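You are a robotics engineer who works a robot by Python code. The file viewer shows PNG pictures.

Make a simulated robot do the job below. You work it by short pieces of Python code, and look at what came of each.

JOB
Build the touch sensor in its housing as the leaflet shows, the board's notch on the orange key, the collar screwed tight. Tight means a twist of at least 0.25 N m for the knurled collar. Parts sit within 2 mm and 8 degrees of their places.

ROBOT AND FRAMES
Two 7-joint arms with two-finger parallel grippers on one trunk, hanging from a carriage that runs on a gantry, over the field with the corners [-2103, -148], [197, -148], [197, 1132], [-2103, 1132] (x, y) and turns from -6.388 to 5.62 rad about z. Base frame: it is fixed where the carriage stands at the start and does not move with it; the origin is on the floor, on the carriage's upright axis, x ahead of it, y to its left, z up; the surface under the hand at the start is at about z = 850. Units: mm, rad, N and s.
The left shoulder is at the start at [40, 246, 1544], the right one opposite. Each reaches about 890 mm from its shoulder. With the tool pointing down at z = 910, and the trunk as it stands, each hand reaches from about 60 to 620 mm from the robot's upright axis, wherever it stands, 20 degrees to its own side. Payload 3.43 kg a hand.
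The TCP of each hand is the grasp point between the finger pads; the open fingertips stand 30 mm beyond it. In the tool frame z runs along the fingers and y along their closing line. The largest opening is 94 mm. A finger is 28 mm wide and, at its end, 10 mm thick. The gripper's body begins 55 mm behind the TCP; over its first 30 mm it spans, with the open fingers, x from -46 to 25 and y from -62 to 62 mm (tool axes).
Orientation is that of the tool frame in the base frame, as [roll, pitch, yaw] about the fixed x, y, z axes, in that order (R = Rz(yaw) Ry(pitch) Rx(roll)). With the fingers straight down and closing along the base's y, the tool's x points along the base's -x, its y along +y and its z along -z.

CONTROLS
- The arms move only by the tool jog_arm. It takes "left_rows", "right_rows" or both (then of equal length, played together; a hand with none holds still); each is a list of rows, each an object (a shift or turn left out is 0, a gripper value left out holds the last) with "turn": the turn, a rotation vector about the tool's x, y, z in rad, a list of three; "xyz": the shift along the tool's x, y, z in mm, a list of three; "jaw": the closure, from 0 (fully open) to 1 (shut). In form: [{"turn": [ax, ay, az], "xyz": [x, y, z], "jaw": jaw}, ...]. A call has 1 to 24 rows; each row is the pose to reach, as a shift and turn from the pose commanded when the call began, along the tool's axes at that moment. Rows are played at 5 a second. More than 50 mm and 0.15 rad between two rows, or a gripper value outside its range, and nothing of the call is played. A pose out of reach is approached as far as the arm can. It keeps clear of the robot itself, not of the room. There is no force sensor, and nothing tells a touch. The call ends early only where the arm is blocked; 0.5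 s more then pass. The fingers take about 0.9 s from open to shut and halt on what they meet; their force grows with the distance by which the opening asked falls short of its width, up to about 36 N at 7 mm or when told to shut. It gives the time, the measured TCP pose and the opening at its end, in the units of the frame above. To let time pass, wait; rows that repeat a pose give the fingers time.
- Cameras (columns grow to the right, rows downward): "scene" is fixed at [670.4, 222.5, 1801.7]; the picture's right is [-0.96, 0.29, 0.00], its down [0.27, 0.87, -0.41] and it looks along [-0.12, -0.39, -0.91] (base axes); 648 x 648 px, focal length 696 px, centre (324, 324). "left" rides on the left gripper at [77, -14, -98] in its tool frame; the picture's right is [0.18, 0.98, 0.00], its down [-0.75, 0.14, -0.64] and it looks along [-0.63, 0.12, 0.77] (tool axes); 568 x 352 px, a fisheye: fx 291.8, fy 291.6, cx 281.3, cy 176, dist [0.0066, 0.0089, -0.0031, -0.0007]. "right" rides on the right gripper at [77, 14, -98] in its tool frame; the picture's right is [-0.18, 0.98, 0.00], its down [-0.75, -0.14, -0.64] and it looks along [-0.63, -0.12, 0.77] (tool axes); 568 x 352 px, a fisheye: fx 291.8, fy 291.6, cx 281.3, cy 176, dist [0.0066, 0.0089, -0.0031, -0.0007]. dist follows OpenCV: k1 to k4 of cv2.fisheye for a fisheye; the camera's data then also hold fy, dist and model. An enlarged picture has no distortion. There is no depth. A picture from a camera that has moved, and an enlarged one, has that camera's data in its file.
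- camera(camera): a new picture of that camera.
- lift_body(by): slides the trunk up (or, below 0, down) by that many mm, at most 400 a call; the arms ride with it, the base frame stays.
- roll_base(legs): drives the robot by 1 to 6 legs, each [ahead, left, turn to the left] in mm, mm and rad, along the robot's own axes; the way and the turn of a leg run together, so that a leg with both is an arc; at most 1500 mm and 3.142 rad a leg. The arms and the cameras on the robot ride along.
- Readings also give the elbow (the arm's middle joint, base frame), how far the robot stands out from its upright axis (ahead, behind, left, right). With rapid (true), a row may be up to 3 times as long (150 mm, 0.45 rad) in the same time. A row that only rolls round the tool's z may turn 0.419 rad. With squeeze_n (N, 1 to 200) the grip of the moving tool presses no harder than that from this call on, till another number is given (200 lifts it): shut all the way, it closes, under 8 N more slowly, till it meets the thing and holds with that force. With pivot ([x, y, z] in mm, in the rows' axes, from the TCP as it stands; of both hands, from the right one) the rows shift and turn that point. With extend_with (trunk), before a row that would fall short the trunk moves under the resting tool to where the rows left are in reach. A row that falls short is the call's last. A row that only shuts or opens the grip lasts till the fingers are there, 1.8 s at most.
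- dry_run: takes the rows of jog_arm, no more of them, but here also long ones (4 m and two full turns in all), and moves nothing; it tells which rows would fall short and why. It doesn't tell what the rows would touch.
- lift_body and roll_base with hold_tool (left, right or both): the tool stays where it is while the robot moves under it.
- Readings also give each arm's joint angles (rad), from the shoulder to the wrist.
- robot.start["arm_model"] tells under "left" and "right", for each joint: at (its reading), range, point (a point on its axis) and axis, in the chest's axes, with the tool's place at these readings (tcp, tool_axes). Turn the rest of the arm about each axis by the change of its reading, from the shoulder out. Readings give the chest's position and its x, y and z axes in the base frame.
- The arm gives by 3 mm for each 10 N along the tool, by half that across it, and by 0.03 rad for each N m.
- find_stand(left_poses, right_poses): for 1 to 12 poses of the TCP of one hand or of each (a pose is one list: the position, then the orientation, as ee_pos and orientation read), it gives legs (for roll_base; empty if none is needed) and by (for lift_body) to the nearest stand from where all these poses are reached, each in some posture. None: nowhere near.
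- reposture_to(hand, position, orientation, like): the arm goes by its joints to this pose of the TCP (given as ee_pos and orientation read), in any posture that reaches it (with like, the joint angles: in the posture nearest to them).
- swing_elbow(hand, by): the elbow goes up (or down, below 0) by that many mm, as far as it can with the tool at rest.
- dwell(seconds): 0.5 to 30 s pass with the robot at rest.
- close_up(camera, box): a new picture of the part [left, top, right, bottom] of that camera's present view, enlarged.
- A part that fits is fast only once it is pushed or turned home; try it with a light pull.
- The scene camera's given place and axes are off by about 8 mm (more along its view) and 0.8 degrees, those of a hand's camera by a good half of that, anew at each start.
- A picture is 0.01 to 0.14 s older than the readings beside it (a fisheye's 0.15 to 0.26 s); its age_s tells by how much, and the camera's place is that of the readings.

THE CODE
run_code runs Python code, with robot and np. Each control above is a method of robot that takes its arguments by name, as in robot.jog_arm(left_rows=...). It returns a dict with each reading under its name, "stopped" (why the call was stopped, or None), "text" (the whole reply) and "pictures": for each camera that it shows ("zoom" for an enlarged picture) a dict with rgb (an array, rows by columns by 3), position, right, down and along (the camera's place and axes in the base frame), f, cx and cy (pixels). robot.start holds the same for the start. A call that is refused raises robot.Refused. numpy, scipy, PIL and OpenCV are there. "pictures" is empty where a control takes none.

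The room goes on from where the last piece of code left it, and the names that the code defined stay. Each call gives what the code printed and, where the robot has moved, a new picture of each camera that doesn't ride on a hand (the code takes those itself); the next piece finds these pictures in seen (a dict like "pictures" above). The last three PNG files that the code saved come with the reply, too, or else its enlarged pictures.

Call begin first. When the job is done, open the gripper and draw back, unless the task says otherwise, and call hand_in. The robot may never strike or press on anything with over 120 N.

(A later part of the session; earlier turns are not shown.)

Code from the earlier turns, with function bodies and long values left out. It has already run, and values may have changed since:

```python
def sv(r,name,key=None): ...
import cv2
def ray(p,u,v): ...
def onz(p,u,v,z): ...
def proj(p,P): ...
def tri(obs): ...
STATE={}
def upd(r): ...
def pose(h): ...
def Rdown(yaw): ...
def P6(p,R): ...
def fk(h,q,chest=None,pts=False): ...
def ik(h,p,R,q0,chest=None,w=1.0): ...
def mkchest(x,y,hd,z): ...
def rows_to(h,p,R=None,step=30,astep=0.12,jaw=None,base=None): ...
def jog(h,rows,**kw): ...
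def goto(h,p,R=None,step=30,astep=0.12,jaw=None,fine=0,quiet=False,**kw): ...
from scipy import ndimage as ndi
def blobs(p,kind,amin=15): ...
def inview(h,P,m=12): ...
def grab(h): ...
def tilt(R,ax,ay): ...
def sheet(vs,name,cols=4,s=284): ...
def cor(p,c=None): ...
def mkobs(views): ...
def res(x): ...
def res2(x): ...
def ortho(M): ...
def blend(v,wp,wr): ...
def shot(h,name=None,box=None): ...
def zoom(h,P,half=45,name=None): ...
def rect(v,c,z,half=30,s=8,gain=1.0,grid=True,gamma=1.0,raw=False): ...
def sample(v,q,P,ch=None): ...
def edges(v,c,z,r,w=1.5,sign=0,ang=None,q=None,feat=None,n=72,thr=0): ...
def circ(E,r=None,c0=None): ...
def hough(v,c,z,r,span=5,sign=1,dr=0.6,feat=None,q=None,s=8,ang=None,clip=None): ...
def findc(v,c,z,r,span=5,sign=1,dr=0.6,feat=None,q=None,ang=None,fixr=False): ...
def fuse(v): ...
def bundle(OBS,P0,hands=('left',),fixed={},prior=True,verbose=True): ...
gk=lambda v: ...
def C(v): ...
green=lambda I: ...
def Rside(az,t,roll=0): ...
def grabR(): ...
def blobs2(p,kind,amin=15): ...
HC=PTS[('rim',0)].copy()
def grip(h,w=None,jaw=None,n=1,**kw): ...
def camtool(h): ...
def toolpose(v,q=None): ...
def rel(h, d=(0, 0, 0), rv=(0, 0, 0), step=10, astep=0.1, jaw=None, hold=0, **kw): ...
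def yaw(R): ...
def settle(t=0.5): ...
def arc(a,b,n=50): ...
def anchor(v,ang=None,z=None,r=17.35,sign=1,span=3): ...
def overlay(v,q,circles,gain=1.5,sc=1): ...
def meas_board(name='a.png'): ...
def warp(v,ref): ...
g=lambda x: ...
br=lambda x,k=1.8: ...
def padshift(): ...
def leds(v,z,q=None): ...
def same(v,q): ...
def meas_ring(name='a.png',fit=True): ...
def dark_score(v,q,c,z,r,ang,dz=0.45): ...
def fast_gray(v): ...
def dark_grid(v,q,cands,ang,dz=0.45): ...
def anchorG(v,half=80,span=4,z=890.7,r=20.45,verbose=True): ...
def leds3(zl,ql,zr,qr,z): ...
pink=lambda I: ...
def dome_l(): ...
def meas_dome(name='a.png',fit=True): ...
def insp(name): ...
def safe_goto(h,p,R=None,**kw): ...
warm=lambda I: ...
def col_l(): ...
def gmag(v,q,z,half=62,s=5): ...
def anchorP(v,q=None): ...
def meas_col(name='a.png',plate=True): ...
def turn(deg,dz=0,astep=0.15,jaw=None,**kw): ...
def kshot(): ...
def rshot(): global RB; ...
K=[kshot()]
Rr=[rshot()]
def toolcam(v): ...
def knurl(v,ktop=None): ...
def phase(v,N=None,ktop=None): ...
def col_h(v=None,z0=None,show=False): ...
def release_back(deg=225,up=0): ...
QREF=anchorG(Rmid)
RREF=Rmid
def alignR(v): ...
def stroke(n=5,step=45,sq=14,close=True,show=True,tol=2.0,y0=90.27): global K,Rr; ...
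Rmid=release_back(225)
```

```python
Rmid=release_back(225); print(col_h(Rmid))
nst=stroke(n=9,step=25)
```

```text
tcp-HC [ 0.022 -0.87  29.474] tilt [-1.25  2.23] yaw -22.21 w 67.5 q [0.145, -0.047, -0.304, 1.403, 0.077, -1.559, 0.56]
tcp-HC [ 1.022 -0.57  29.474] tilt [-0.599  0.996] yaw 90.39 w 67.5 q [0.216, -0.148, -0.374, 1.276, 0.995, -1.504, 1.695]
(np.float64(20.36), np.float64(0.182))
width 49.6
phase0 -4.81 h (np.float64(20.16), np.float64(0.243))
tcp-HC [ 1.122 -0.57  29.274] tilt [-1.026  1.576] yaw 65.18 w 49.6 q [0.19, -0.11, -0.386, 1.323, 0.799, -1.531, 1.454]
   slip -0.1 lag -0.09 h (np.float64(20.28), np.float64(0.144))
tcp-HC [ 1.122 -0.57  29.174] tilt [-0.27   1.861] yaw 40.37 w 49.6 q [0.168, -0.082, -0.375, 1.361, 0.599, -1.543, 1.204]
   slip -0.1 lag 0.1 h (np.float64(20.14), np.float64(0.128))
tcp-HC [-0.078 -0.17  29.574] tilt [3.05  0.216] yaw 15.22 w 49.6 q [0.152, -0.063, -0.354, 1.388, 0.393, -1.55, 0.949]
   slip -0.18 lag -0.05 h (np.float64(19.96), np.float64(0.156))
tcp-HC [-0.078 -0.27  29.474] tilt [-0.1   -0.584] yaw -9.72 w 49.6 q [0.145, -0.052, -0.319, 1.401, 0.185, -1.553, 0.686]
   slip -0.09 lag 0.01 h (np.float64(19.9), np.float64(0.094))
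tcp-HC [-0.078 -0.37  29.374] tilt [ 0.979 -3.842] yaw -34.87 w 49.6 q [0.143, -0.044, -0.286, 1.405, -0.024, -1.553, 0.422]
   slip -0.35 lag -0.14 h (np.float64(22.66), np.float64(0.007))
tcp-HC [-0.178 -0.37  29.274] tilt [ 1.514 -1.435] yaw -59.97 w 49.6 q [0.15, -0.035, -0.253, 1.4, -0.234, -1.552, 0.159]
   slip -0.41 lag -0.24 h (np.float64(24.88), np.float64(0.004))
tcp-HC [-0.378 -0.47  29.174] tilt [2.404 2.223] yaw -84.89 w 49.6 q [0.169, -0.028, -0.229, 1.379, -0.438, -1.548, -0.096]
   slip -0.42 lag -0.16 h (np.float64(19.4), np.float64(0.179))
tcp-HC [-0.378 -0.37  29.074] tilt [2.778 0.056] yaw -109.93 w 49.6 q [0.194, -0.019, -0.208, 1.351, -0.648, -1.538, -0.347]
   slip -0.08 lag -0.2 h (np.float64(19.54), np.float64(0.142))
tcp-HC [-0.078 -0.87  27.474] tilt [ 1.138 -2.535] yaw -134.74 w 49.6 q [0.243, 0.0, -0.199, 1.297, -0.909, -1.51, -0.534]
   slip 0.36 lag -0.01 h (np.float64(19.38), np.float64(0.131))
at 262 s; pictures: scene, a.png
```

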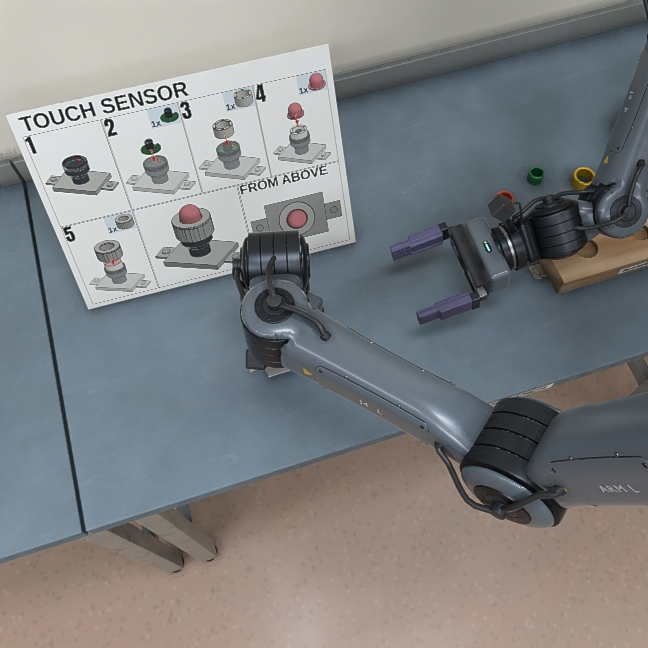

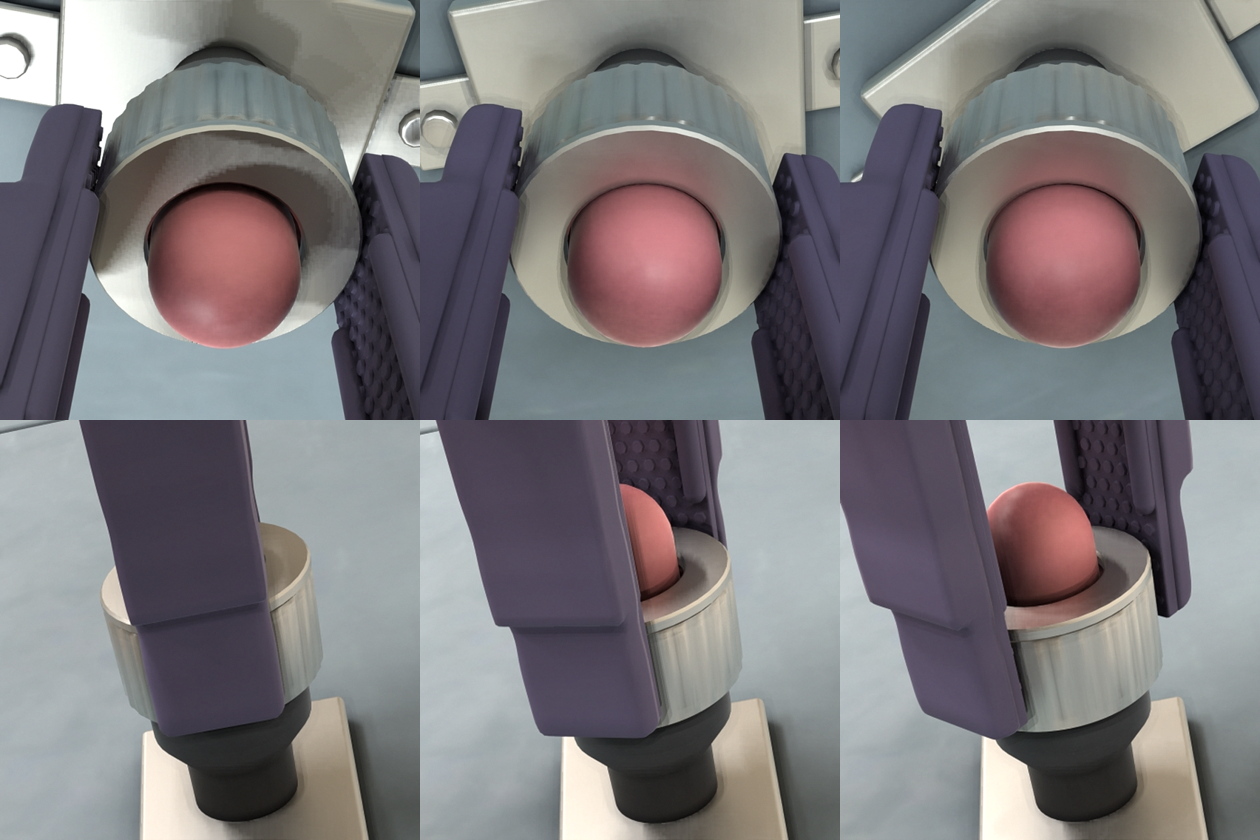

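```python
Rmid=release_back(225); print(col_h(Rmid))
nst=stroke(n=14,step=16,tol=1.8)
```

```text
tcp-HC [-0.478  0.03  30.174] tilt [-1.628  1.305] yaw -22.21 w 67.7 q [0.143, -0.045, -0.302, 1.403, 0.049, -1.557, 0.583]
tcp-HC [-0.378 -0.27  29.674] tilt [-3.647  6.972] yaw 90.45 w 67.7 q [0.223, -0.155, -0.372, 1.262, 1.019, -1.497, 1.674]
(np.float64(19.4), np.float64(0.18))
width 49.6
phase0 -0.23 h (np.float64(19.22), np.float64(0.238))
tcp-HC [-0.578 -0.57  27.974] tilt [0.423 2.998] yaw 74.23 w 49.6 q [0.202, -0.129, -0.38, 1.297, 0.892, -1.513, 1.518]
   slip 0.05 lag -0.04 h (np.float64(19.34), np.float64(0.151))
tcp-HC [-0.578 -0.57  27.874] tilt [0.747 4.24 ] yaw 58.3 w 49.6 q [0.187, -0.106, -0.382, 1.326, 0.766, -1.527, 1.363]
   slip 0.17 lag 0.03 h (np.float64(19.3), np.float64(0.126))
tcp-HC [-0.478 -0.67  27.774] tilt [0.337 1.112] yaw 42.49 w 49.6 q [0.173, -0.089, -0.377, 1.349, 0.637, -1.536, 1.206]
   slip 0.26 lag 0.22 h (np.float64(19.22), np.float64(0.121))
tcp-HC [-0.478 -0.67  27.674] tilt [1.538 1.409] yaw 25.99 w 49.6 q [0.161, -0.073, -0.367, 1.37, 0.503, -1.541, 1.042]
   slip 0.37 lag -0.28 h (np.float64(19.14), np.float64(0.137))
tcp-HC [-0.378 -0.67  27.674] tilt [-3.058  0.05 ] yaw 10.23 w 49.6 q [0.152, -0.066, -0.344, 1.384, 0.368, -1.546, 0.874]
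   slip 0.6 lag -0.04 h (np.float64(19.02), np.float64(0.163))
tcp-HC [-0.478 -0.77  27.574] tilt [ 0.843 -1.681] yaw -5.48 w 49.6 q [0.145, -0.056, -0.328, 1.395, 0.239, -1.548, 0.712]
   slip 0.97 lag 0.25 h (np.float64(18.94), np.float64(0.118))
tcp-HC [-0.478 -0.77  27.574] tilt [ 1.822 -3.522] yaw -21.81 w 49.6 q [0.141, -0.047, -0.309, 1.401, 0.105, -1.548, 0.545]
   slip 1.02 lag -0.08 h (np.float64(18.86), np.float64(0.037))
tcp-HC [-0.578 -0.77  27.474] tilt [ 1.945 -0.753] yaw -37.68 w 49.6 q [0.143, -0.042, -0.288, 1.401, -0.028, -1.55, 0.377]
   slip 0.86 lag 0.05 h (np.float64(21.6), np.float64(-0.002))
tcp-HC [-0.678 -0.67  27.474] tilt [ 0.495 -3.36 ] yaw -53.66 w 49.3 q [0.147, -0.037, -0.267, 1.4, -0.161, -1.548, 0.211]
   slip 0.64 lag 0.07 h (np.float64(20.48), np.float64(0.007))
tcp-HC [ 0.022 -0.27  27.074] tilt [ 3.474 -1.911] yaw -69.65 w 49.3 q [0.154, -0.03, -0.25, 1.393, -0.295, -1.546, 0.045]
   slip 0.69 lag 0.08 h (np.float64(17.64), np.float64(0.004))
tcp-HC [ 0.122 -0.17  26.974] tilt [ 2.811 -2.797] yaw -85.69 w 49.3 q [0.166, -0.026, -0.23, 1.381, -0.429, -1.541, -0.12]
   slip 0.99 lag 0.04 h (np.float64(18.5), np.float64(0.205))
tcp-HC [-0.878  1.93  27.274] tilt [-0.767  4.237] yaw -101.45 w 48.8 q [0.183, -0.021, -0.216, 1.361, -0.56, -1.541, -0.279]
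   slip -4.05 lag 0.28 h (np.float64(18.66), np.float64(0.177))
   resistance
at 285 s; pictures: scene, a.png
```

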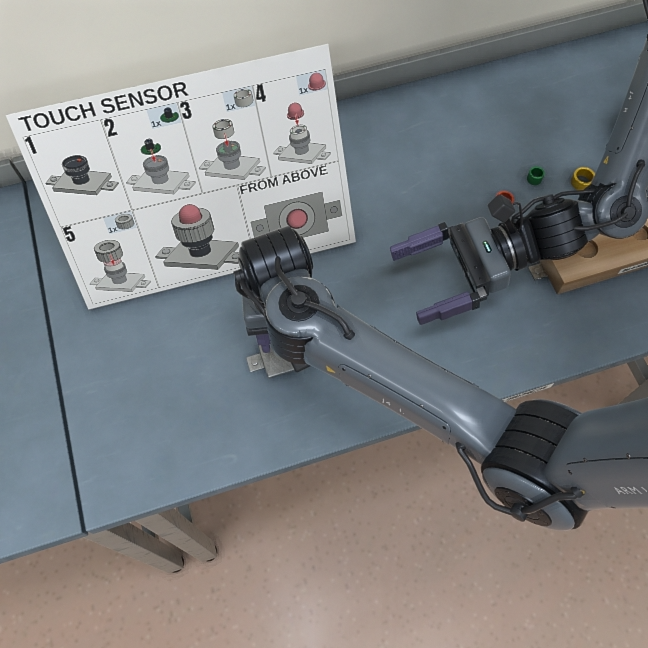

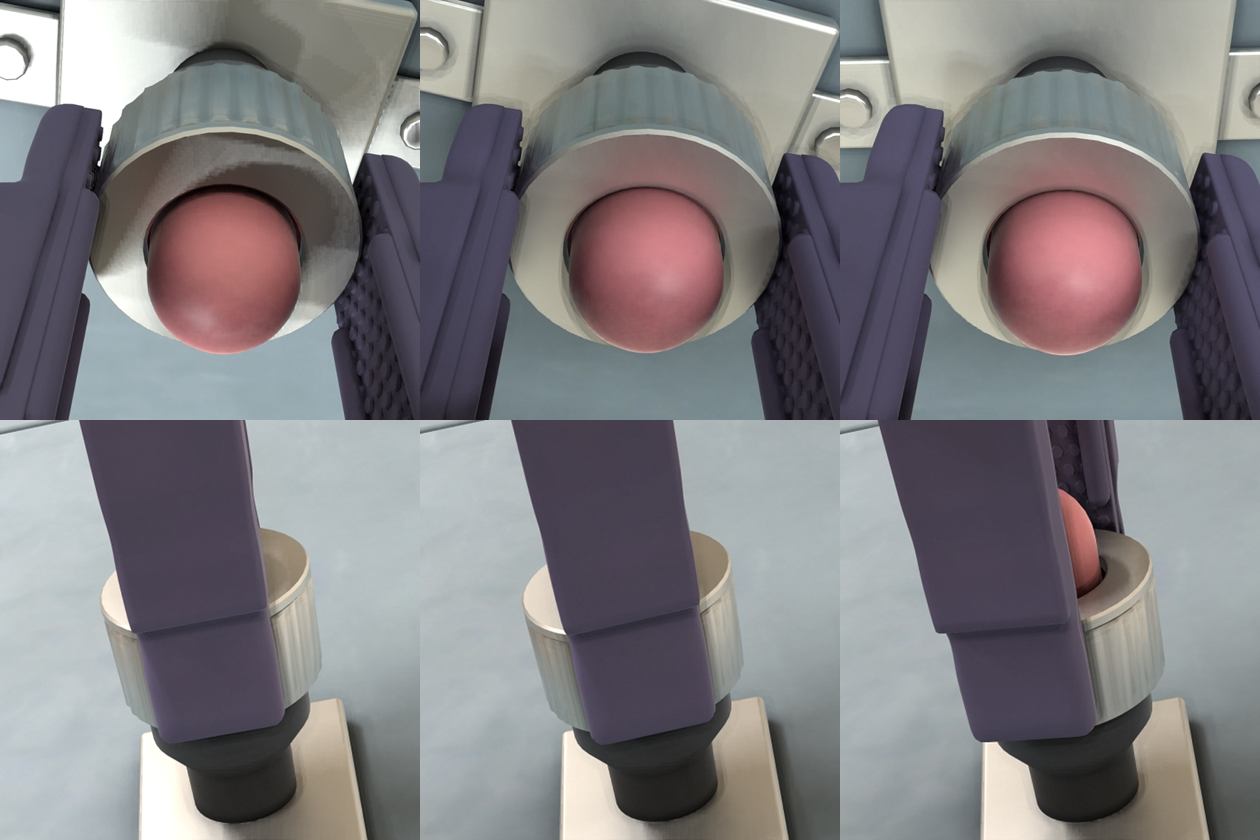

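```python
A0=shot('left','a.png'); A1=shot('left','b.png',[165,0,395,230])
print([phase(v,30) for v in K])
```

```text
[-0.23, -0.18, -0.06, 0.03, 0.14, 0.37, 0.74, 0.79, 0.63, 0.41, 0.46, 0.76, -4.28]
at 285 s; pictures: a.png, b.png
```

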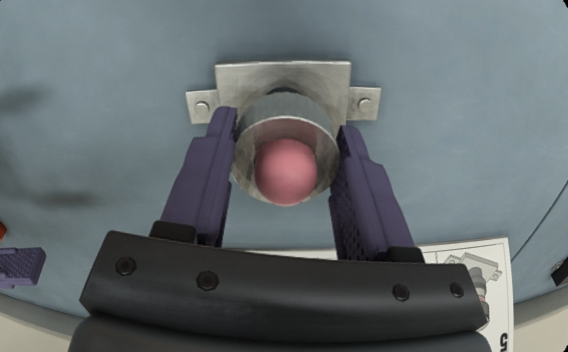

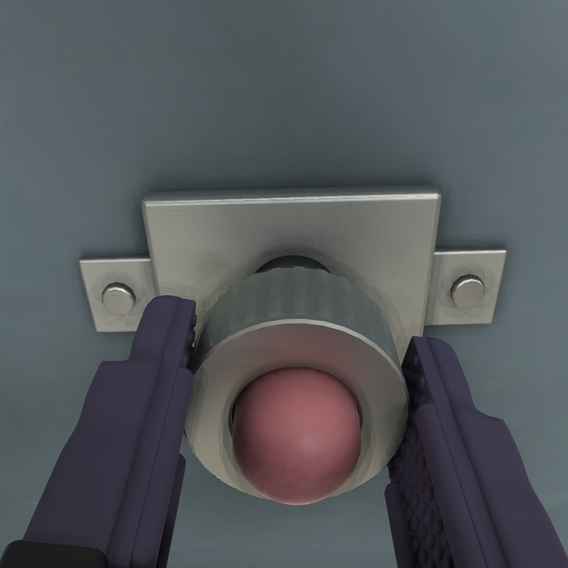

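```python
YC=90.27-16*12
def nomcam(v,yc,z=925.0):
    t,Rn=camtool('left'); R=Rdown(np.radians(yc)); q=dict(v); q['position']=np.r_[HC[:2],z]+R@t; q['right'],q['down'],q['along']=(R@Rn).T; return q
def patch(v,q,cx,s=10):
    gx=np.arange(-9,9,1/s)*1.0; gy=np.arange(-9,16,1/s); X,Y=np.meshgrid(HC[0]+cx+gx,HC[1]+gy)
    I=sample(v,q,np.c_[X.ravel(),Y.ravel(),np.full(X.size,854.)]); f=np.log(np.nan_to_num(I.mean(1),nan=90)+5).reshape(X.shape)
    return (ndi.gaussian_filter(f,2)-ndi.gaussian_filter(f,10)).astype(np.float32)
def shift(a,b,m=22):
    S_=cv2.matchTemplate(b,a[m:-m,m:-m],cv2.TM_CCOEFF_NORMED); y,x=np.unravel_index(S_.argmax(),S_.shape); sub=lambda a,b,c:0.5*(a-c)/(a-2*b+c)
    return np.array([x-m+sub(*S_[y,x-1:x+2]),y-m+sub(*S_[y-1:y+2,x])])/10,S_.max()
PREF=[patch(A1,nomcam(A1,YC),cx) for cx in (-55,55)]
def lagv(tag='',v=None):
    v=v or shot('left',None,[165,0,395,230]); (a,sa),(b,sb)=[shift(P,patch(v,nomcam(v,YC),cx)) for P,cx in zip(PREF,(-55,55))]
    lag=-(b[1]-a[1])/110
    k=kshot()
    print(tag,'cmd',round(YC,2),'lag vs ref mrad',round(lag*1000,1),'| read lag mrad',round(np.radians(yaw(pose('left')[1])-YC)*1000,1),'shift',(a+b)/2,round(min(sa,sb),2),'knurl',phase(k,30),'w',STATE['left_width']); return lag
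def turn2(deg,**kw):
    global YC
    a=np.radians(deg); n=int(max(1,np.ceil(abs(deg)/2))); r=jog('left',[dict(turn=[0,0,a*i/n]) for i in range(1,n+1)],**kw); YC-=deg; return r
lagv('now')
turn2(4); lagv('turned, at once'); settle(); lagv('0.5 s later'); settle(2); lagv('2.5 s later')
jog('left',[dict(jaw=1-60/94)]*2); settle(); lagv('open')
```

```text
now cmd -101.73 lag vs ref mrad -0.0 | read lag mrad 4.9 shift [0. 0.] 1.0 knurl -4.25 w 48.8
turned, at once cmd -105.73 lag vs ref mrad 37.7 | read lag mrad 9.7 shift [-0.049  0.006] 0.95 knurl -4.07 w 48.9
0.5 s later cmd -105.73 lag vs ref mrad 2.6 | read lag mrad 5.7 shift [-0.101 -0.019] 0.99 knurl -3.93 w 48.6
2.5 s later cmd -105.73 lag vs ref mrad 1.1 | read lag mrad 5.7 shift [-0.086 -0.008] 0.98 knurl -3.95 w 48.6
open cmd -105.73 lag vs ref mrad -7.2 | read lag mrad -2.3 shift [0.168 0.758] 0.81 knurl -4.33 w 59.5
at 290 s; pictures: scene, 883_zoom.png, 886_zoom.png, 887_zoom.png
```

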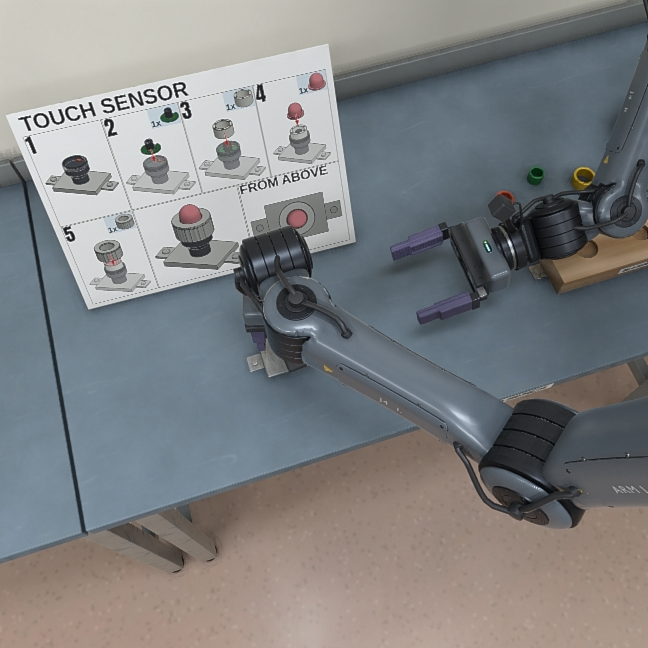

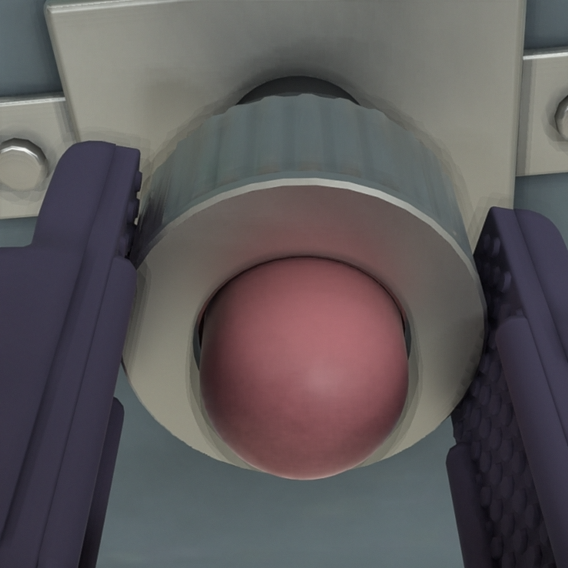

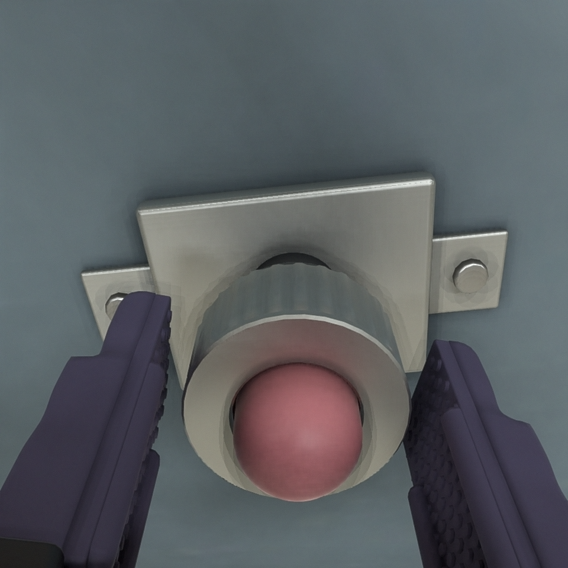

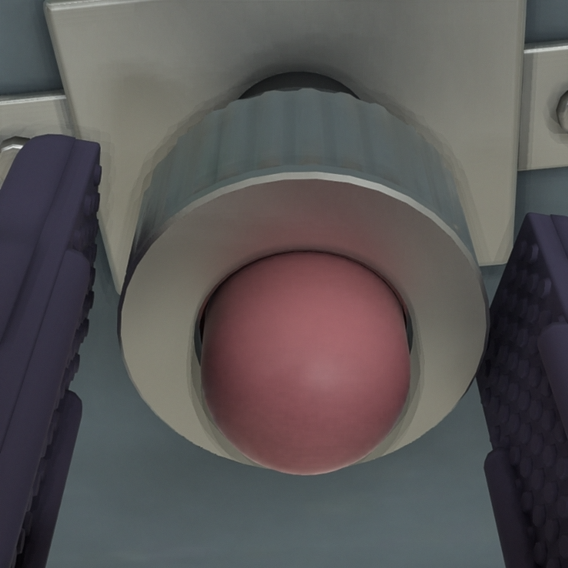

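```python
turn2(-28); turn2(3); jog('left',[dict(jaw=1-56/94)]); settle(1.0)
L0=lagv('open')
grip('left',jaw=1.0,n=3,squeeze_n=24); settle(); lagv('closed')
for k in range(9):
    turn2(3); settle(); l=lagv('step'); T_=(l-L0)/0.03; print('   twist ~',round(T_,2))
    if T_>0.52: break
sheet([br(kshot()['rgb'],1.3),br(rshot()['rgb'],1.3)],'a.png',2,568); print(col_h())
```

```text
open cmd -80.73 lag vs ref mrad 2.9 | read lag mrad 5.4 shift [0.314 1.157] 0.89 knurl 5.96 w 55.9
width 48.9
closed cmd -80.73 lag vs ref mrad 1.9 | read lag mrad 3.4 shift [0.533 1.228] 0.93 knurl 5.41 w 48.9
step cmd -83.73 lag vs ref mrad 2.4 | read lag mrad 3.8 shift [0.557 0.885] 0.94 knurl -5.17 w 48.8
   twist ~ -0.02
step cmd -86.73 lag vs ref mrad 2.8 | read lag mrad 3.1 shift [0.481 0.853] 0.97 knurl -4.96 w 48.8
   twist ~ -0.0
step cmd -89.73 lag vs ref mrad 3.3 | read lag mrad 5.5 shift [0.419 0.839] 0.98 knurl -4.76 w 48.8
   twist ~ 0.02
step cmd -92.73 lag vs ref mrad 4.0 | read lag mrad 5.9 shift [0.357 0.846] 0.99 knurl -4.52 w 48.8
   twist ~ 0.04
step cmd -95.73 lag vs ref mrad -0.3 | read lag mrad 2.2 shift [0.317 0.838] 0.99 knurl -4.2 w 48.8
   twist ~ -0.11
step cmd -98.73 lag vs ref mrad 0.2 | read lag mrad 1.6 shift [0.278 0.843] 0.99 knurl -3.98 w 48.8
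   twist ~ -0.09
step cmd -101.73 lag vs ref mrad 2.3 | read lag mrad 3.9 shift [0.262 0.851] 0.99 knurl -3.87 w 48.8
   twist ~ -0.02
step cmd -104.73 lag vs ref mrad -0.2 | read lag mrad 1.3 shift [0.198 0.869] 0.99 knurl -3.53 w 48.8
   twist ~ -0.1
step cmd -107.73 lag vs ref mrad 1.8 | read lag mrad 3.7 shift [0.122 0.807] 0.98 knurl -3.24 w 48.8
   twist ~ -0.04
(np.float64(18.68), np.float64(0.149))
at 308 s; pictures: scene, a.png
```

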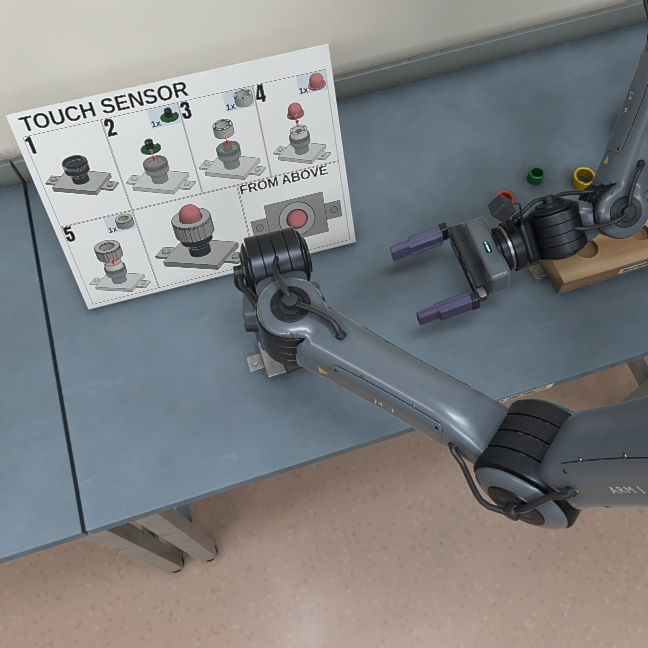

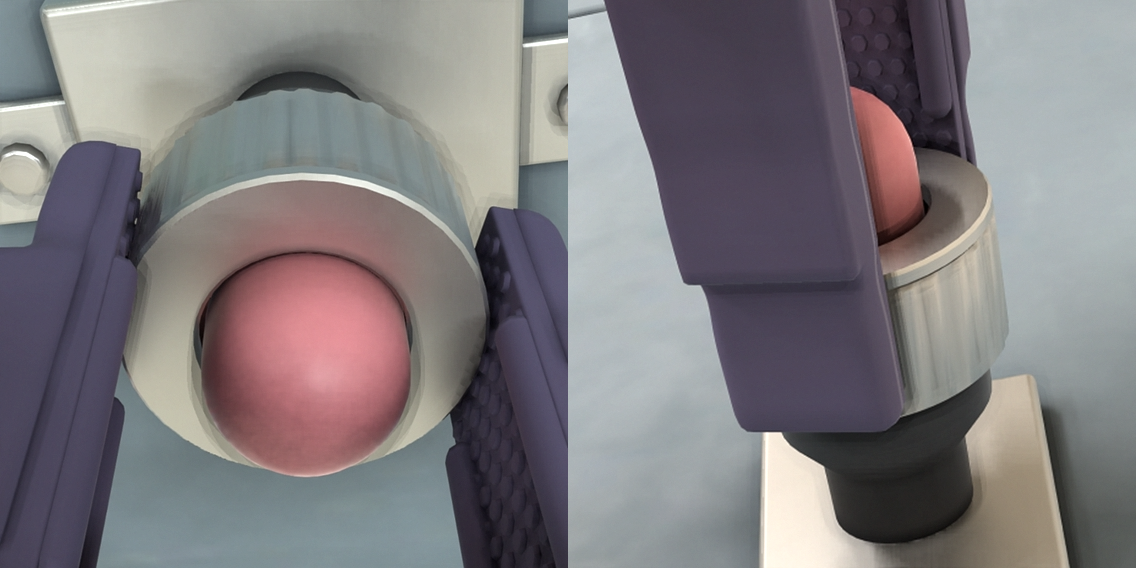

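```python
def spring(w=54):
    a=lagv('held'); ra=yaw(pose('left')[1]); jog('left',[dict(jaw=1-w/94)]); b=lagv('open'); settle(); c=lagv('open+0.5'); rb=yaw(pose('left')[1]); settle(2); d=lagv('open+2.5')
    print('spring-back twist ~',round((a-c)/0.03,2),'by readings',round(np.radians(ra-rb)/0.03,2))
spring(); sheet([br(kshot()['rgb'],1.3),br(rshot()['rgb'],1.3)],'a.png',2,568)
```

```text
held cmd -107.73 lag vs ref mrad 1.8 | read lag mrad 3.7 shift [0.122 0.806] 0.98 knurl -3.27 w 48.8
Traceback (most recent call last):
  File "code85", line 5, in <module>
    spring(); sheet([br(kshot()['rgb'],1.3),br(rshot()['rgb'],1.3)],'a.png',2,568)
    ~~~~~~^^
  File "code85", line 3, in spring
    a=lagv('held'); ra=yaw(pose('left')[1]); jog('left',[dict(jaw=1-w/94)]); b=lagv('open'); settle(); c=lagv('open+0.5'); rb=yaw(pose('left')[1]); settle(2); d=lagv('open+2.5')
                                                                               ~~~~^^^^^^^^
  File "code83", line 14, in lagv
    v=v or shot('left',None,[165,0,395,230]); (a,sa),(b,sb)=[shift(P,patch(v,nomcam(v,YC),cx)) for P,cx in zip(PREF,(-55,55))]
                                                             ~~~~~^^^^^^^^^^^^^^^^^^^^^^^^^^^^
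  File "code83", line 11, in shift
    return np.array([x-m+sub(*S_[y,x-1:x+2]),y-m+sub(*S_[y-1:y+2,x])])/10,S_.max()
                                                 ~~~^^^^^^^^^^^^^^^^
TypeError: shift.<locals>.<lambda>() missing 1 required positional argument: 'c'
at 309 s; pictures: scene, 939_zoom.png, 940_zoom.png, 942_zoom.png
```

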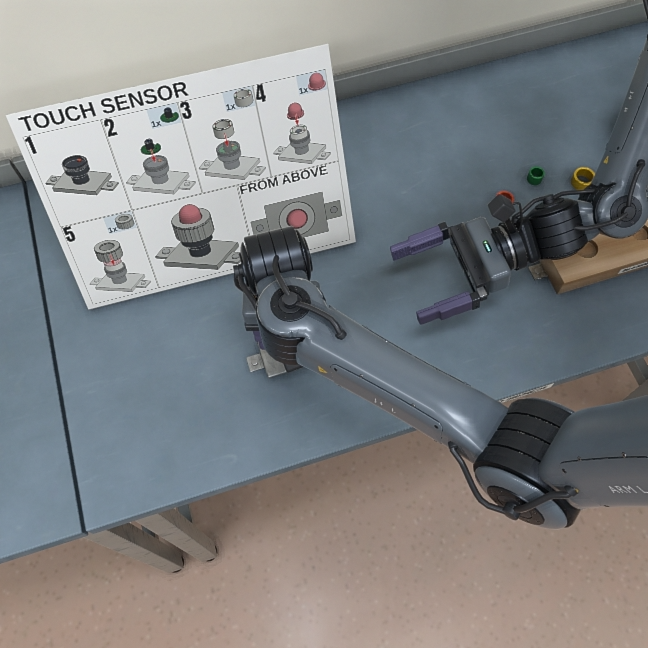

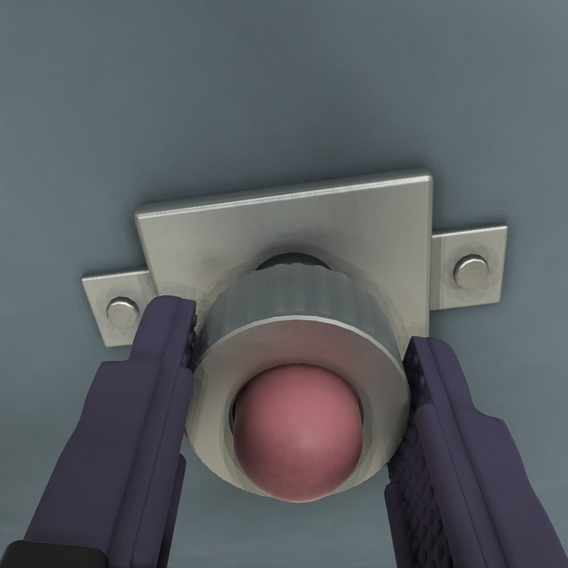

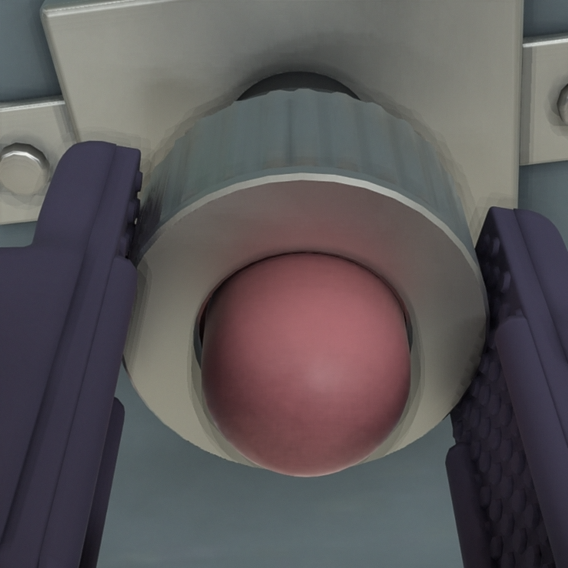

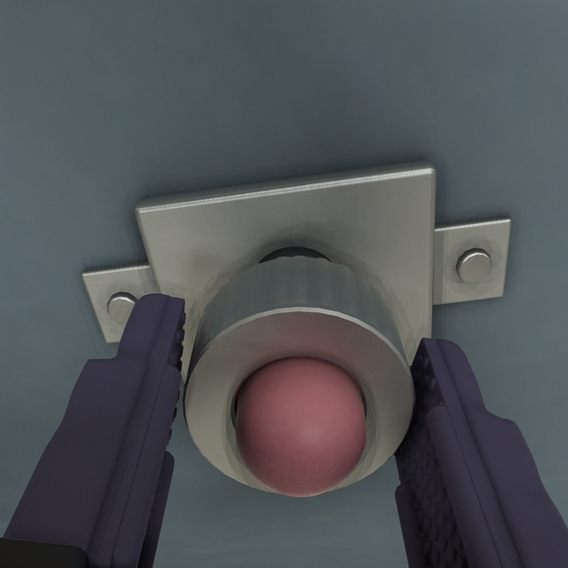

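```python
def patchW(v,q,cx,s=10):
    gx=np.arange(-13,13,1/s)*1.0; gy=np.arange(-13,20,1/s); X,Y=np.meshgrid(HC[0]+cx+gx,HC[1]+gy)
    I=sample(v,q,np.c_[X.ravel(),Y.ravel(),np.full(X.size,854.)]); f=np.log(np.nan_to_num(I.mean(1),nan=90)+5).reshape(X.shape)
    return (ndi.gaussian_filter(f,2)-ndi.gaussian_filter(f,10)).astype(np.float32)
patch=patchW
def shift(a,b,m=50):
    S_=cv2.matchTemplate(b,a[m+40:-m,m:-m],cv2.TM_CCOEFF_NORMED)[40:]; S_=S_[:2*m+1]; y,x=np.unravel_index(S_[1:-1,1:-1].argmax(),S_[1:-1,1:-1].shape); y+=1;x+=1; sub=lambda a,b,c:0.5*(a-c)/(a-2*b+c)
    return np.array([x-m+sub(*S_[y,x-1:x+2]),y-m+sub(*S_[y-1:y+2,x])])/10,S_.max()
PREF=[patch(A1,nomcam(A1,90.27-192),cx) for cx in (-55,55)]
lagv('open'); print(pose('left')[0]-HC,pose('left')[1][:2,2]*1000); settle(2); lagv('open+2'); print(pose('left')[0]-HC,pose('left')[1][:2,2]*1000)
sheet([br(kshot()['rgb'],1.3),br(rshot()['rgb'],1.3)],'a.png',2,568)
```

```text
open cmd -107.73 lag vs ref mrad -0.9 | read lag mrad 3.7 shift [0.842 2.413] 0.94 knurl -5.46 w 53.8
[ 0.822 -1.07  27.574] [0.94  4.946]
open+2 cmd -107.73 lag vs ref mrad -0.2 | read lag mrad 3.7 shift [0.528 1.341] 0.93 knurl -4.47 w 53.8
[ 0.922 -0.87  27.474] [0.94  4.946]
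at 311 s; pictures: scene, a.png
```

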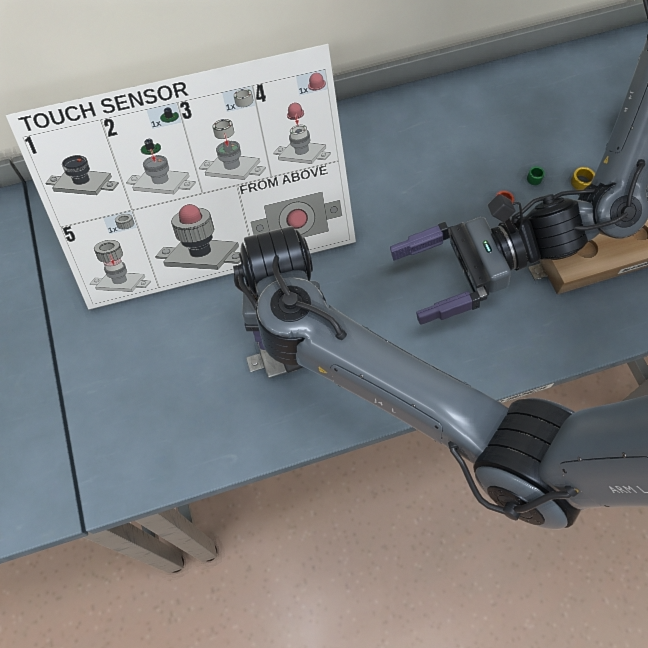

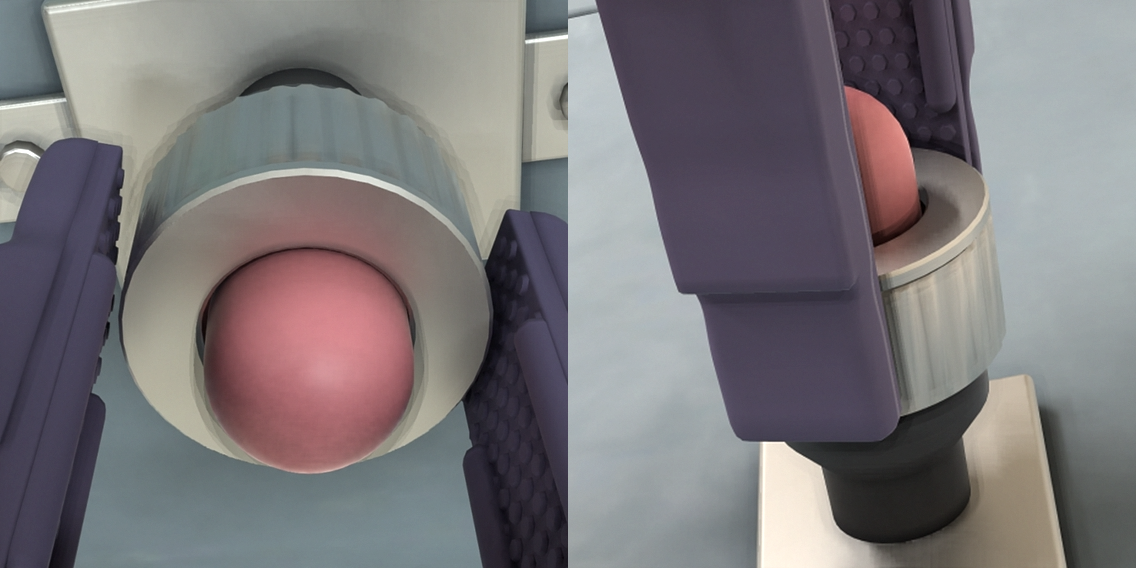

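```python
jog('left',[dict(jaw=1-62/94)]); rel('left',[0.3,0.4,0],step=1)
turn(-50,astep=0.2); YC+=50
grip('left',jaw=1.0,n=3,squeeze_n=24); settle()
def tight(n,step=4,stop=0.75):
    p=phase(kshot(),30); tot=0; bad=0
    for k in range(n):
        r=turn2(step); l0=np.radians(yaw(pose('left')[1])-YC)*1000; settle(); l1=np.radians(yaw(pose('left')[1])-YC)*1000
        p2=phase(kshot(),30); sl=(p2-p+4)%12-4; p=p2; tot+=step-sl-0*l1
        print(f"cmd {YC:.1f} lag {l0:.1f}/{l1:.1f} mrad slip {sl:.2f} collar turned {tot:.1f} w {STATE['left_width']} q7 {STATE['left_joint angles'][6]} tcp {(pose('left')[0]-HC).round(1)}")
        bad=bad+1 if sl>stop*step else 0
        if r['stopped'] or bad>=2 or l1>20: break
tight(14)
sheet([br(kshot()['rgb'],1.3),br(rshot()['rgb'],1.3)],'a.png',2,568); print(col_h())
```

```text
left now [ 618.  -162.1  925.6] tilt [0.94  4.946] yaw -107.52 w 61.9
tcp-HC [-0.878  2.33  27.474] tilt [0.811 1.697] yaw -57.67 w 61.9 q [0.152, -0.033, -0.251, 1.395, -0.264, -1.552, 0.227]
width 49.2
cmd -61.7 lag 4.8/0.8 mrad slip 2.93 collar turned 1.1 w 48.7 q7 0.183 tcp [ 0.  -0.5 26.3]
cmd -65.7 lag 11.6/0.6 mrad slip 0.15 collar turned 4.9 w 48.7 q7 0.143 tcp [ 0.  -0.5 26.3]
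cmd -69.7 lag 13.4/3.4 mrad slip 0.23 collar turned 8.7 w 48.7 q7 0.101 tcp [ 0.  -0.5 26.2]
cmd -73.7 lag 12.2/4.2 mrad slip 0.26 collar turned 12.4 w 48.7 q7 0.061 tcp [ 0.1 -0.6 26.2]
cmd -77.7 lag 18.1/6.1 mrad slip 0.27 collar turned 16.2 w 48.7 q7 0.021 tcp [ 0.2 -0.7 26.1]
cmd -81.7 lag 8.9/6.9 mrad slip 0.28 collar turned 19.9 w 48.7 q7 -0.019 tcp [ 0.1 -0.7 26.2]
cmd -85.7 lag 21.7/8.7 mrad slip 0.28 collar turned 23.6 w 48.7 q7 -0.058 tcp [ 0.2 -0.7 26.2]
cmd -89.7 lag 16.5/7.5 mrad slip 0.26 collar turned 27.3 w 48.7 q7 -0.099 tcp [ 0.2 -0.7 26.3]
cmd -93.7 lag 18.3/9.3 mrad slip 0.20 collar turned 31.1 w 48.7 q7 -0.138 tcp [ 0.2 -0.7 26.3]
cmd -97.7 lag 13.1/5.1 mrad slip 0.42 collar turned 34.7 w 48.7 q7 -0.18 tcp [ 0.2 -0.7 26.4]
cmd -101.7 lag 17.9/8.9 mrad slip 0.24 collar turned 38.5 w 48.7 q7 -0.218 tcp [ 0.2 -0.7 26.4]
cmd -105.7 lag 16.7/9.7 mrad slip 0.31 collar turned 42.2 w 48.7 q7 -0.257 tcp [ 0.2 -0.6 26.4]
cmd -109.7 lag 24.6/9.6 mrad slip 0.28 collar turned 45.9 w 48.7 q7 -0.295 tcp [ 0.3 -0.6 26.5]
cmd -113.7 lag 24.4/15.4 mrad slip 2.58 collar turned 47.3 w 49.1 q7 -0.333 tcp [ 0.4 -0.3 26.7]
(np.float64(18.56), np.float64(0.145))
at 332 s; pictures: scene, a.png
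```

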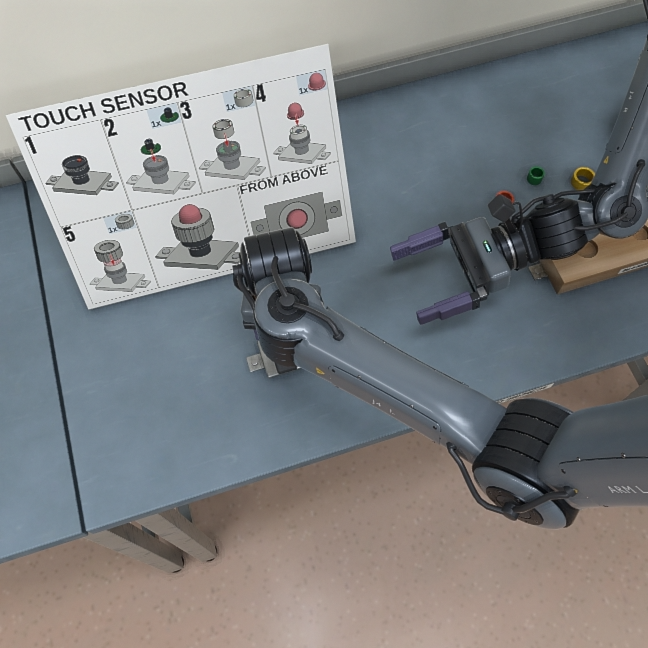

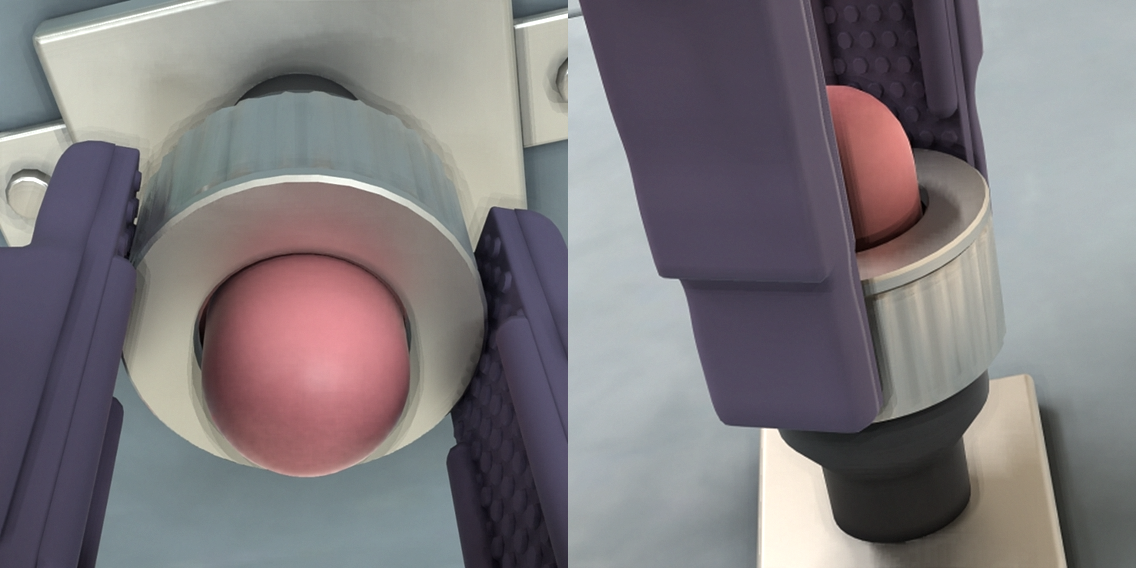

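```python
tight(3)
sheet([br(kshot()['rgb'],1.3),br(rshot()['rgb'],1.3)],'a.png',2,568); print(col_h())
```

```text
cmd -117.7 lag 20.2/8.2 mrad slip 2.76 collar turned 1.2 w 49.0 q7 -0.375 tcp [ 0.5 -0.2 26.8]
cmd -121.7 lag 10.0/7.0 mrad slip 3.04 collar turned 2.2 w 49.4 q7 -0.414 tcp [ 0.3  0.5 28.2]
cmd -125.7 lag 14.8/9.8 mrad slip 3.37 collar turned 2.8 w 49.5 q7 -0.45 tcp [ 0.5  0.7 28.4]
(np.float64(18.54), np.float64(0.151))
at 336 s; pictures: scene, a.png
```

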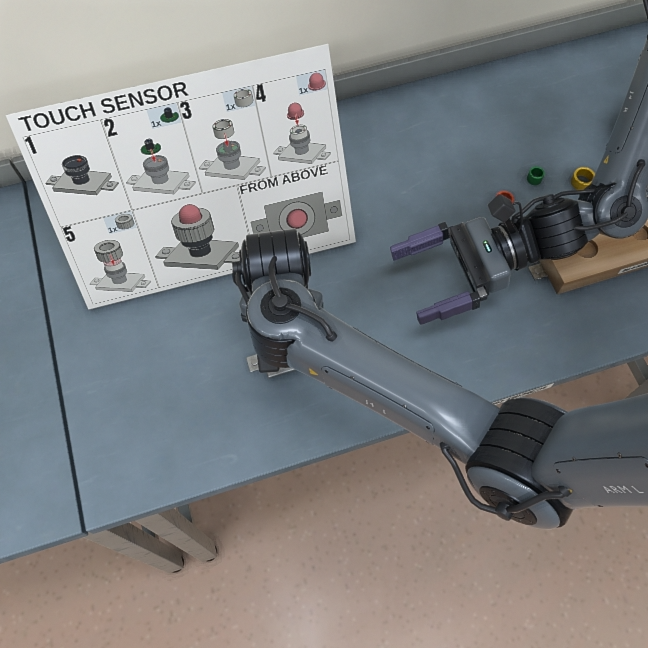

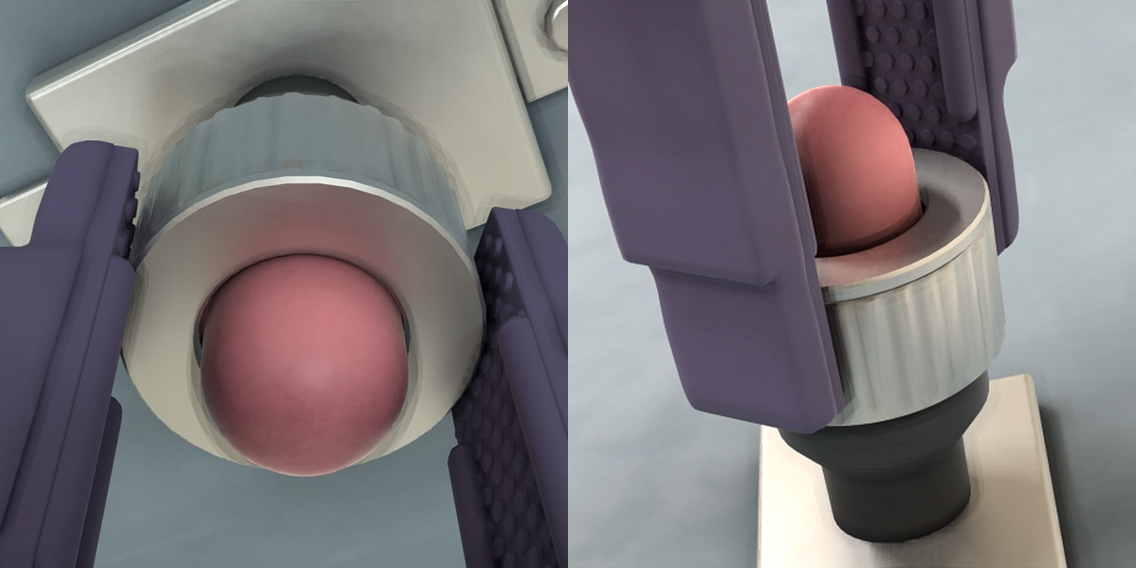

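```python
def rphase(v=None):
    v=v or rshot(); q=alignR(v); a=np.radians(np.arange(150,215,0.25)); I=0
    for z in np.arange(0,13,1.): I=I+np.log(sample(v,q,np.c_[HC[0]+24.3*np.cos(a),HC[1]+24.3*np.sin(a),np.full(len(a),HC[2]+z)]).mean(1))
    I=I-ndi.gaussian_filter1d(I,30); z=(I*np.hanning(len(a))*np.exp(-1j*30*a)).sum(); return float(np.degrees(np.angle(z))/30),abs(z)
jog('left',[dict(jaw=1-64/94)]*2); settle(1.0)
back=20-YC+6; turn(-back,astep=0.2); YC+=back
base=[]
for k in range(3):
    turn2(2); settle(); base.append(np.radians(yaw(pose('left')[1])-YC)*1000)
print('free lag',np.round(base,1),pose('left')[0]-HC,rphase())
grip('left',jaw=1.0,n=3,squeeze_n=34); settle()
def tight2(n,step=4):
    p=rphase()[0]; tot=0; bad=0
    for k in range(n):
        r=turn2(step); settle(); l1=np.radians(yaw(pose('left')[1])-YC)*1000
        p2,m=rphase(); mv=(p2-p+4)%12-4; p=p2; tot+=mv
        print(f"cmd {YC:.1f} lag {l1:.1f} mrad collar moved {mv:.2f} total {tot:.1f} ({m:.0f}) w {STATE['left_width']} tcp {(pose('left')[0]-HC).round(1)}")
        bad=bad+1 if abs(mv)<0.2*step else 0
        if r['stopped'] or bad>=3 or l1>22: break
tight2(10)
sheet([br(kshot()['rgb'],1.3),br(rshot()['rgb'],1.3)],'a.png',2,568); print(col_h())
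```

```text
tcp-HC [ 0.822  0.63  27.774] tilt [-2.484  2.781] yaw 26.22 w 64.3 q [0.162, -0.073, -0.356, 1.367, 0.473, -1.546, 1.063]
free lag [4.7 2.6 4.5] [ 0.922  0.13  26.974] (4.363810089064121, np.float64(35.59950166724083))
width 48.7
cmd 16.0 lag 11.3 mrad collar moved 3.45 total 3.4 (35) w 48.7 tcp [ 0.9  0.1 27.2]
cmd 12.0 lag 13.2 mrad collar moved 3.59 total 7.0 (35) w 48.7 tcp [ 0.9  0.1 27.1]
cmd 8.0 lag 10.0 mrad collar moved 3.97 total 11.0 (35) w 48.6 tcp [ 1.   0.1 27.1]
cmd 4.0 lag 16.8 mrad collar moved 3.31 total 14.3 (37) w 48.6 tcp [ 1.   0.1 27. ]
cmd 0.0 lag 15.6 mrad collar moved 3.78 total 18.1 (38) w 48.6 tcp [ 1.   0.  26.9]
cmd -4.0 lag 17.2 mrad collar moved 3.92 total 22.0 (39) w 48.6 tcp [ 0.5 -0.7 27.4]
cmd -8.0 lag 19.0 mrad collar moved 3.63 total 25.6 (40) w 48.6 tcp [ 0.3 -0.7 27.4]
cmd -12.0 lag 14.8 mrad collar moved 2.32 total 28.0 (39) w 49.0 tcp [ 0.  -0.6 27.4]
cmd -16.0 lag 12.7 mrad collar moved 1.48 total 29.4 (39) w 49.1 tcp [ 0.1 -0.6 26.2]
cmd -20.0 lag 11.5 mrad collar moved 0.48 total 29.9 (38) w 49.2 tcp [ 0.3 -0.7 26.2]
(np.float64(18.36), np.float64(0.037))
at 358 s; pictures: scene, a.png
```

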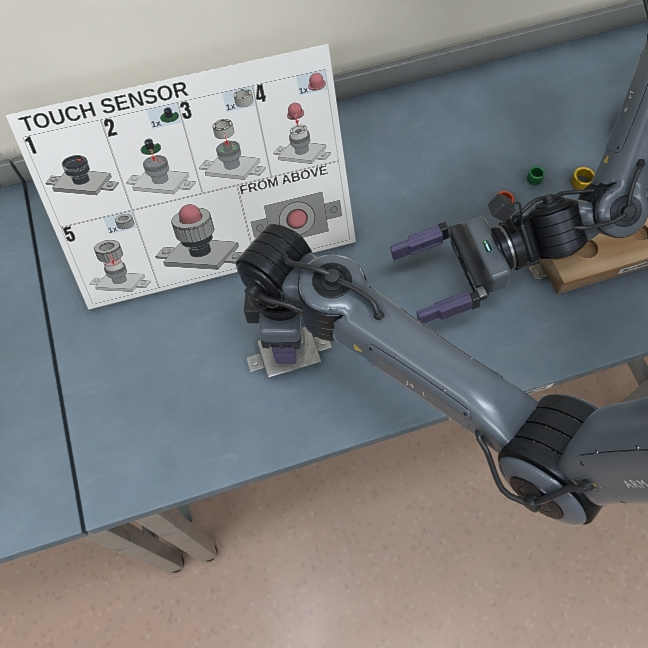

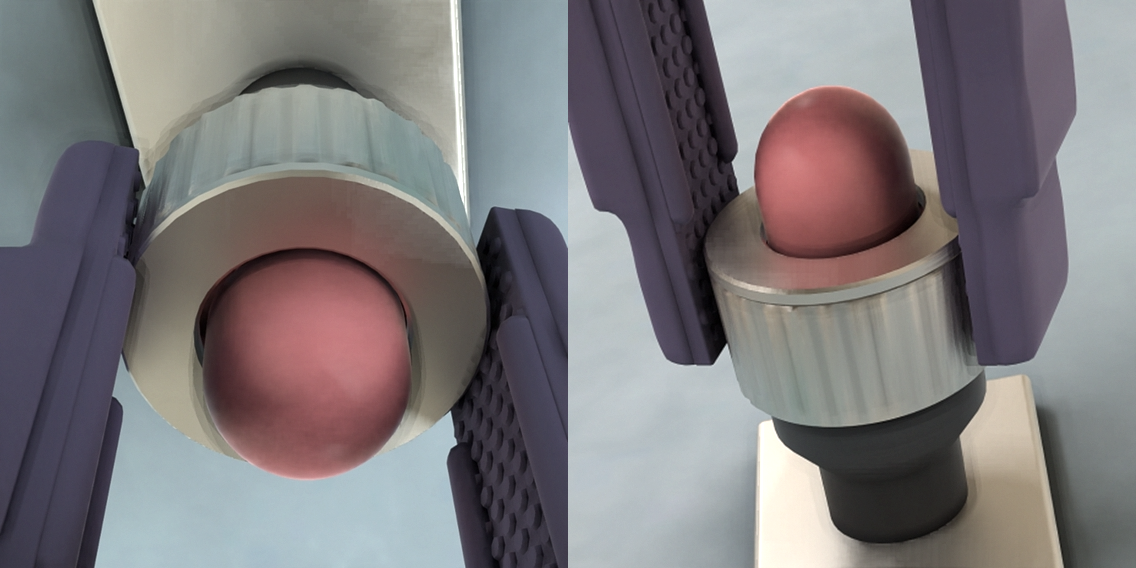

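```python
p0=rphase(); y0=yaw(pose('left')[1])
jog('left',[dict(jaw=1-76/94)]*2); settle(1.0); print('knurl before/after',p0,rphase(),'spring-back mrad',np.radians(y0-yaw(pose('left')[1]))*1000)
rel('left',[0,0,25],step=5); rel('left',[0,0,30],step=10); settle(2)
print(rphase(),col_h())
vr=rshot(); zl=zoom('left',HC+[0,0,20],60)
safe_goto('left',[HC[0]+45,HC[1],990],Rdown(np.radians(-10)),step=15); settle()
z2=zoom('left',HC+[0,0,20],55)
sheet([br(vr['rgb'],1.2),br(zl['rgb'],1.2),br(z2['rgb'],1.2)],'a.png',3,520)
```

```text
knurl before/after (-1.7304031409246563, np.float64(38.60167536385467)) (-2.1491229250442534, np.float64(37.595795556979205)) spring-back mrad 6.999999999999746
left now [ 619.  -162.   949.9] tilt [ 0.065 -2.778] yaw -19.74 w 76.2
left now [ 616.8 -162.5  980.7] tilt [ 0.065 -2.778] yaw -19.74 w 76.2
(-1.9210225558904384, np.float64(40.23935952951141)) (np.float64(18.24), np.float64(0.183))
left at [ 662.5 -165.4  989.4] err [ 0.122 -2.57  -0.6  ] rot err [ 0.004  0.    -0.003] w 76.2 q [0.229, -0.035, -0.255, 1.477, 0.155, -1.712, 0.641]
at 367 s; pictures: scene, a.png
```

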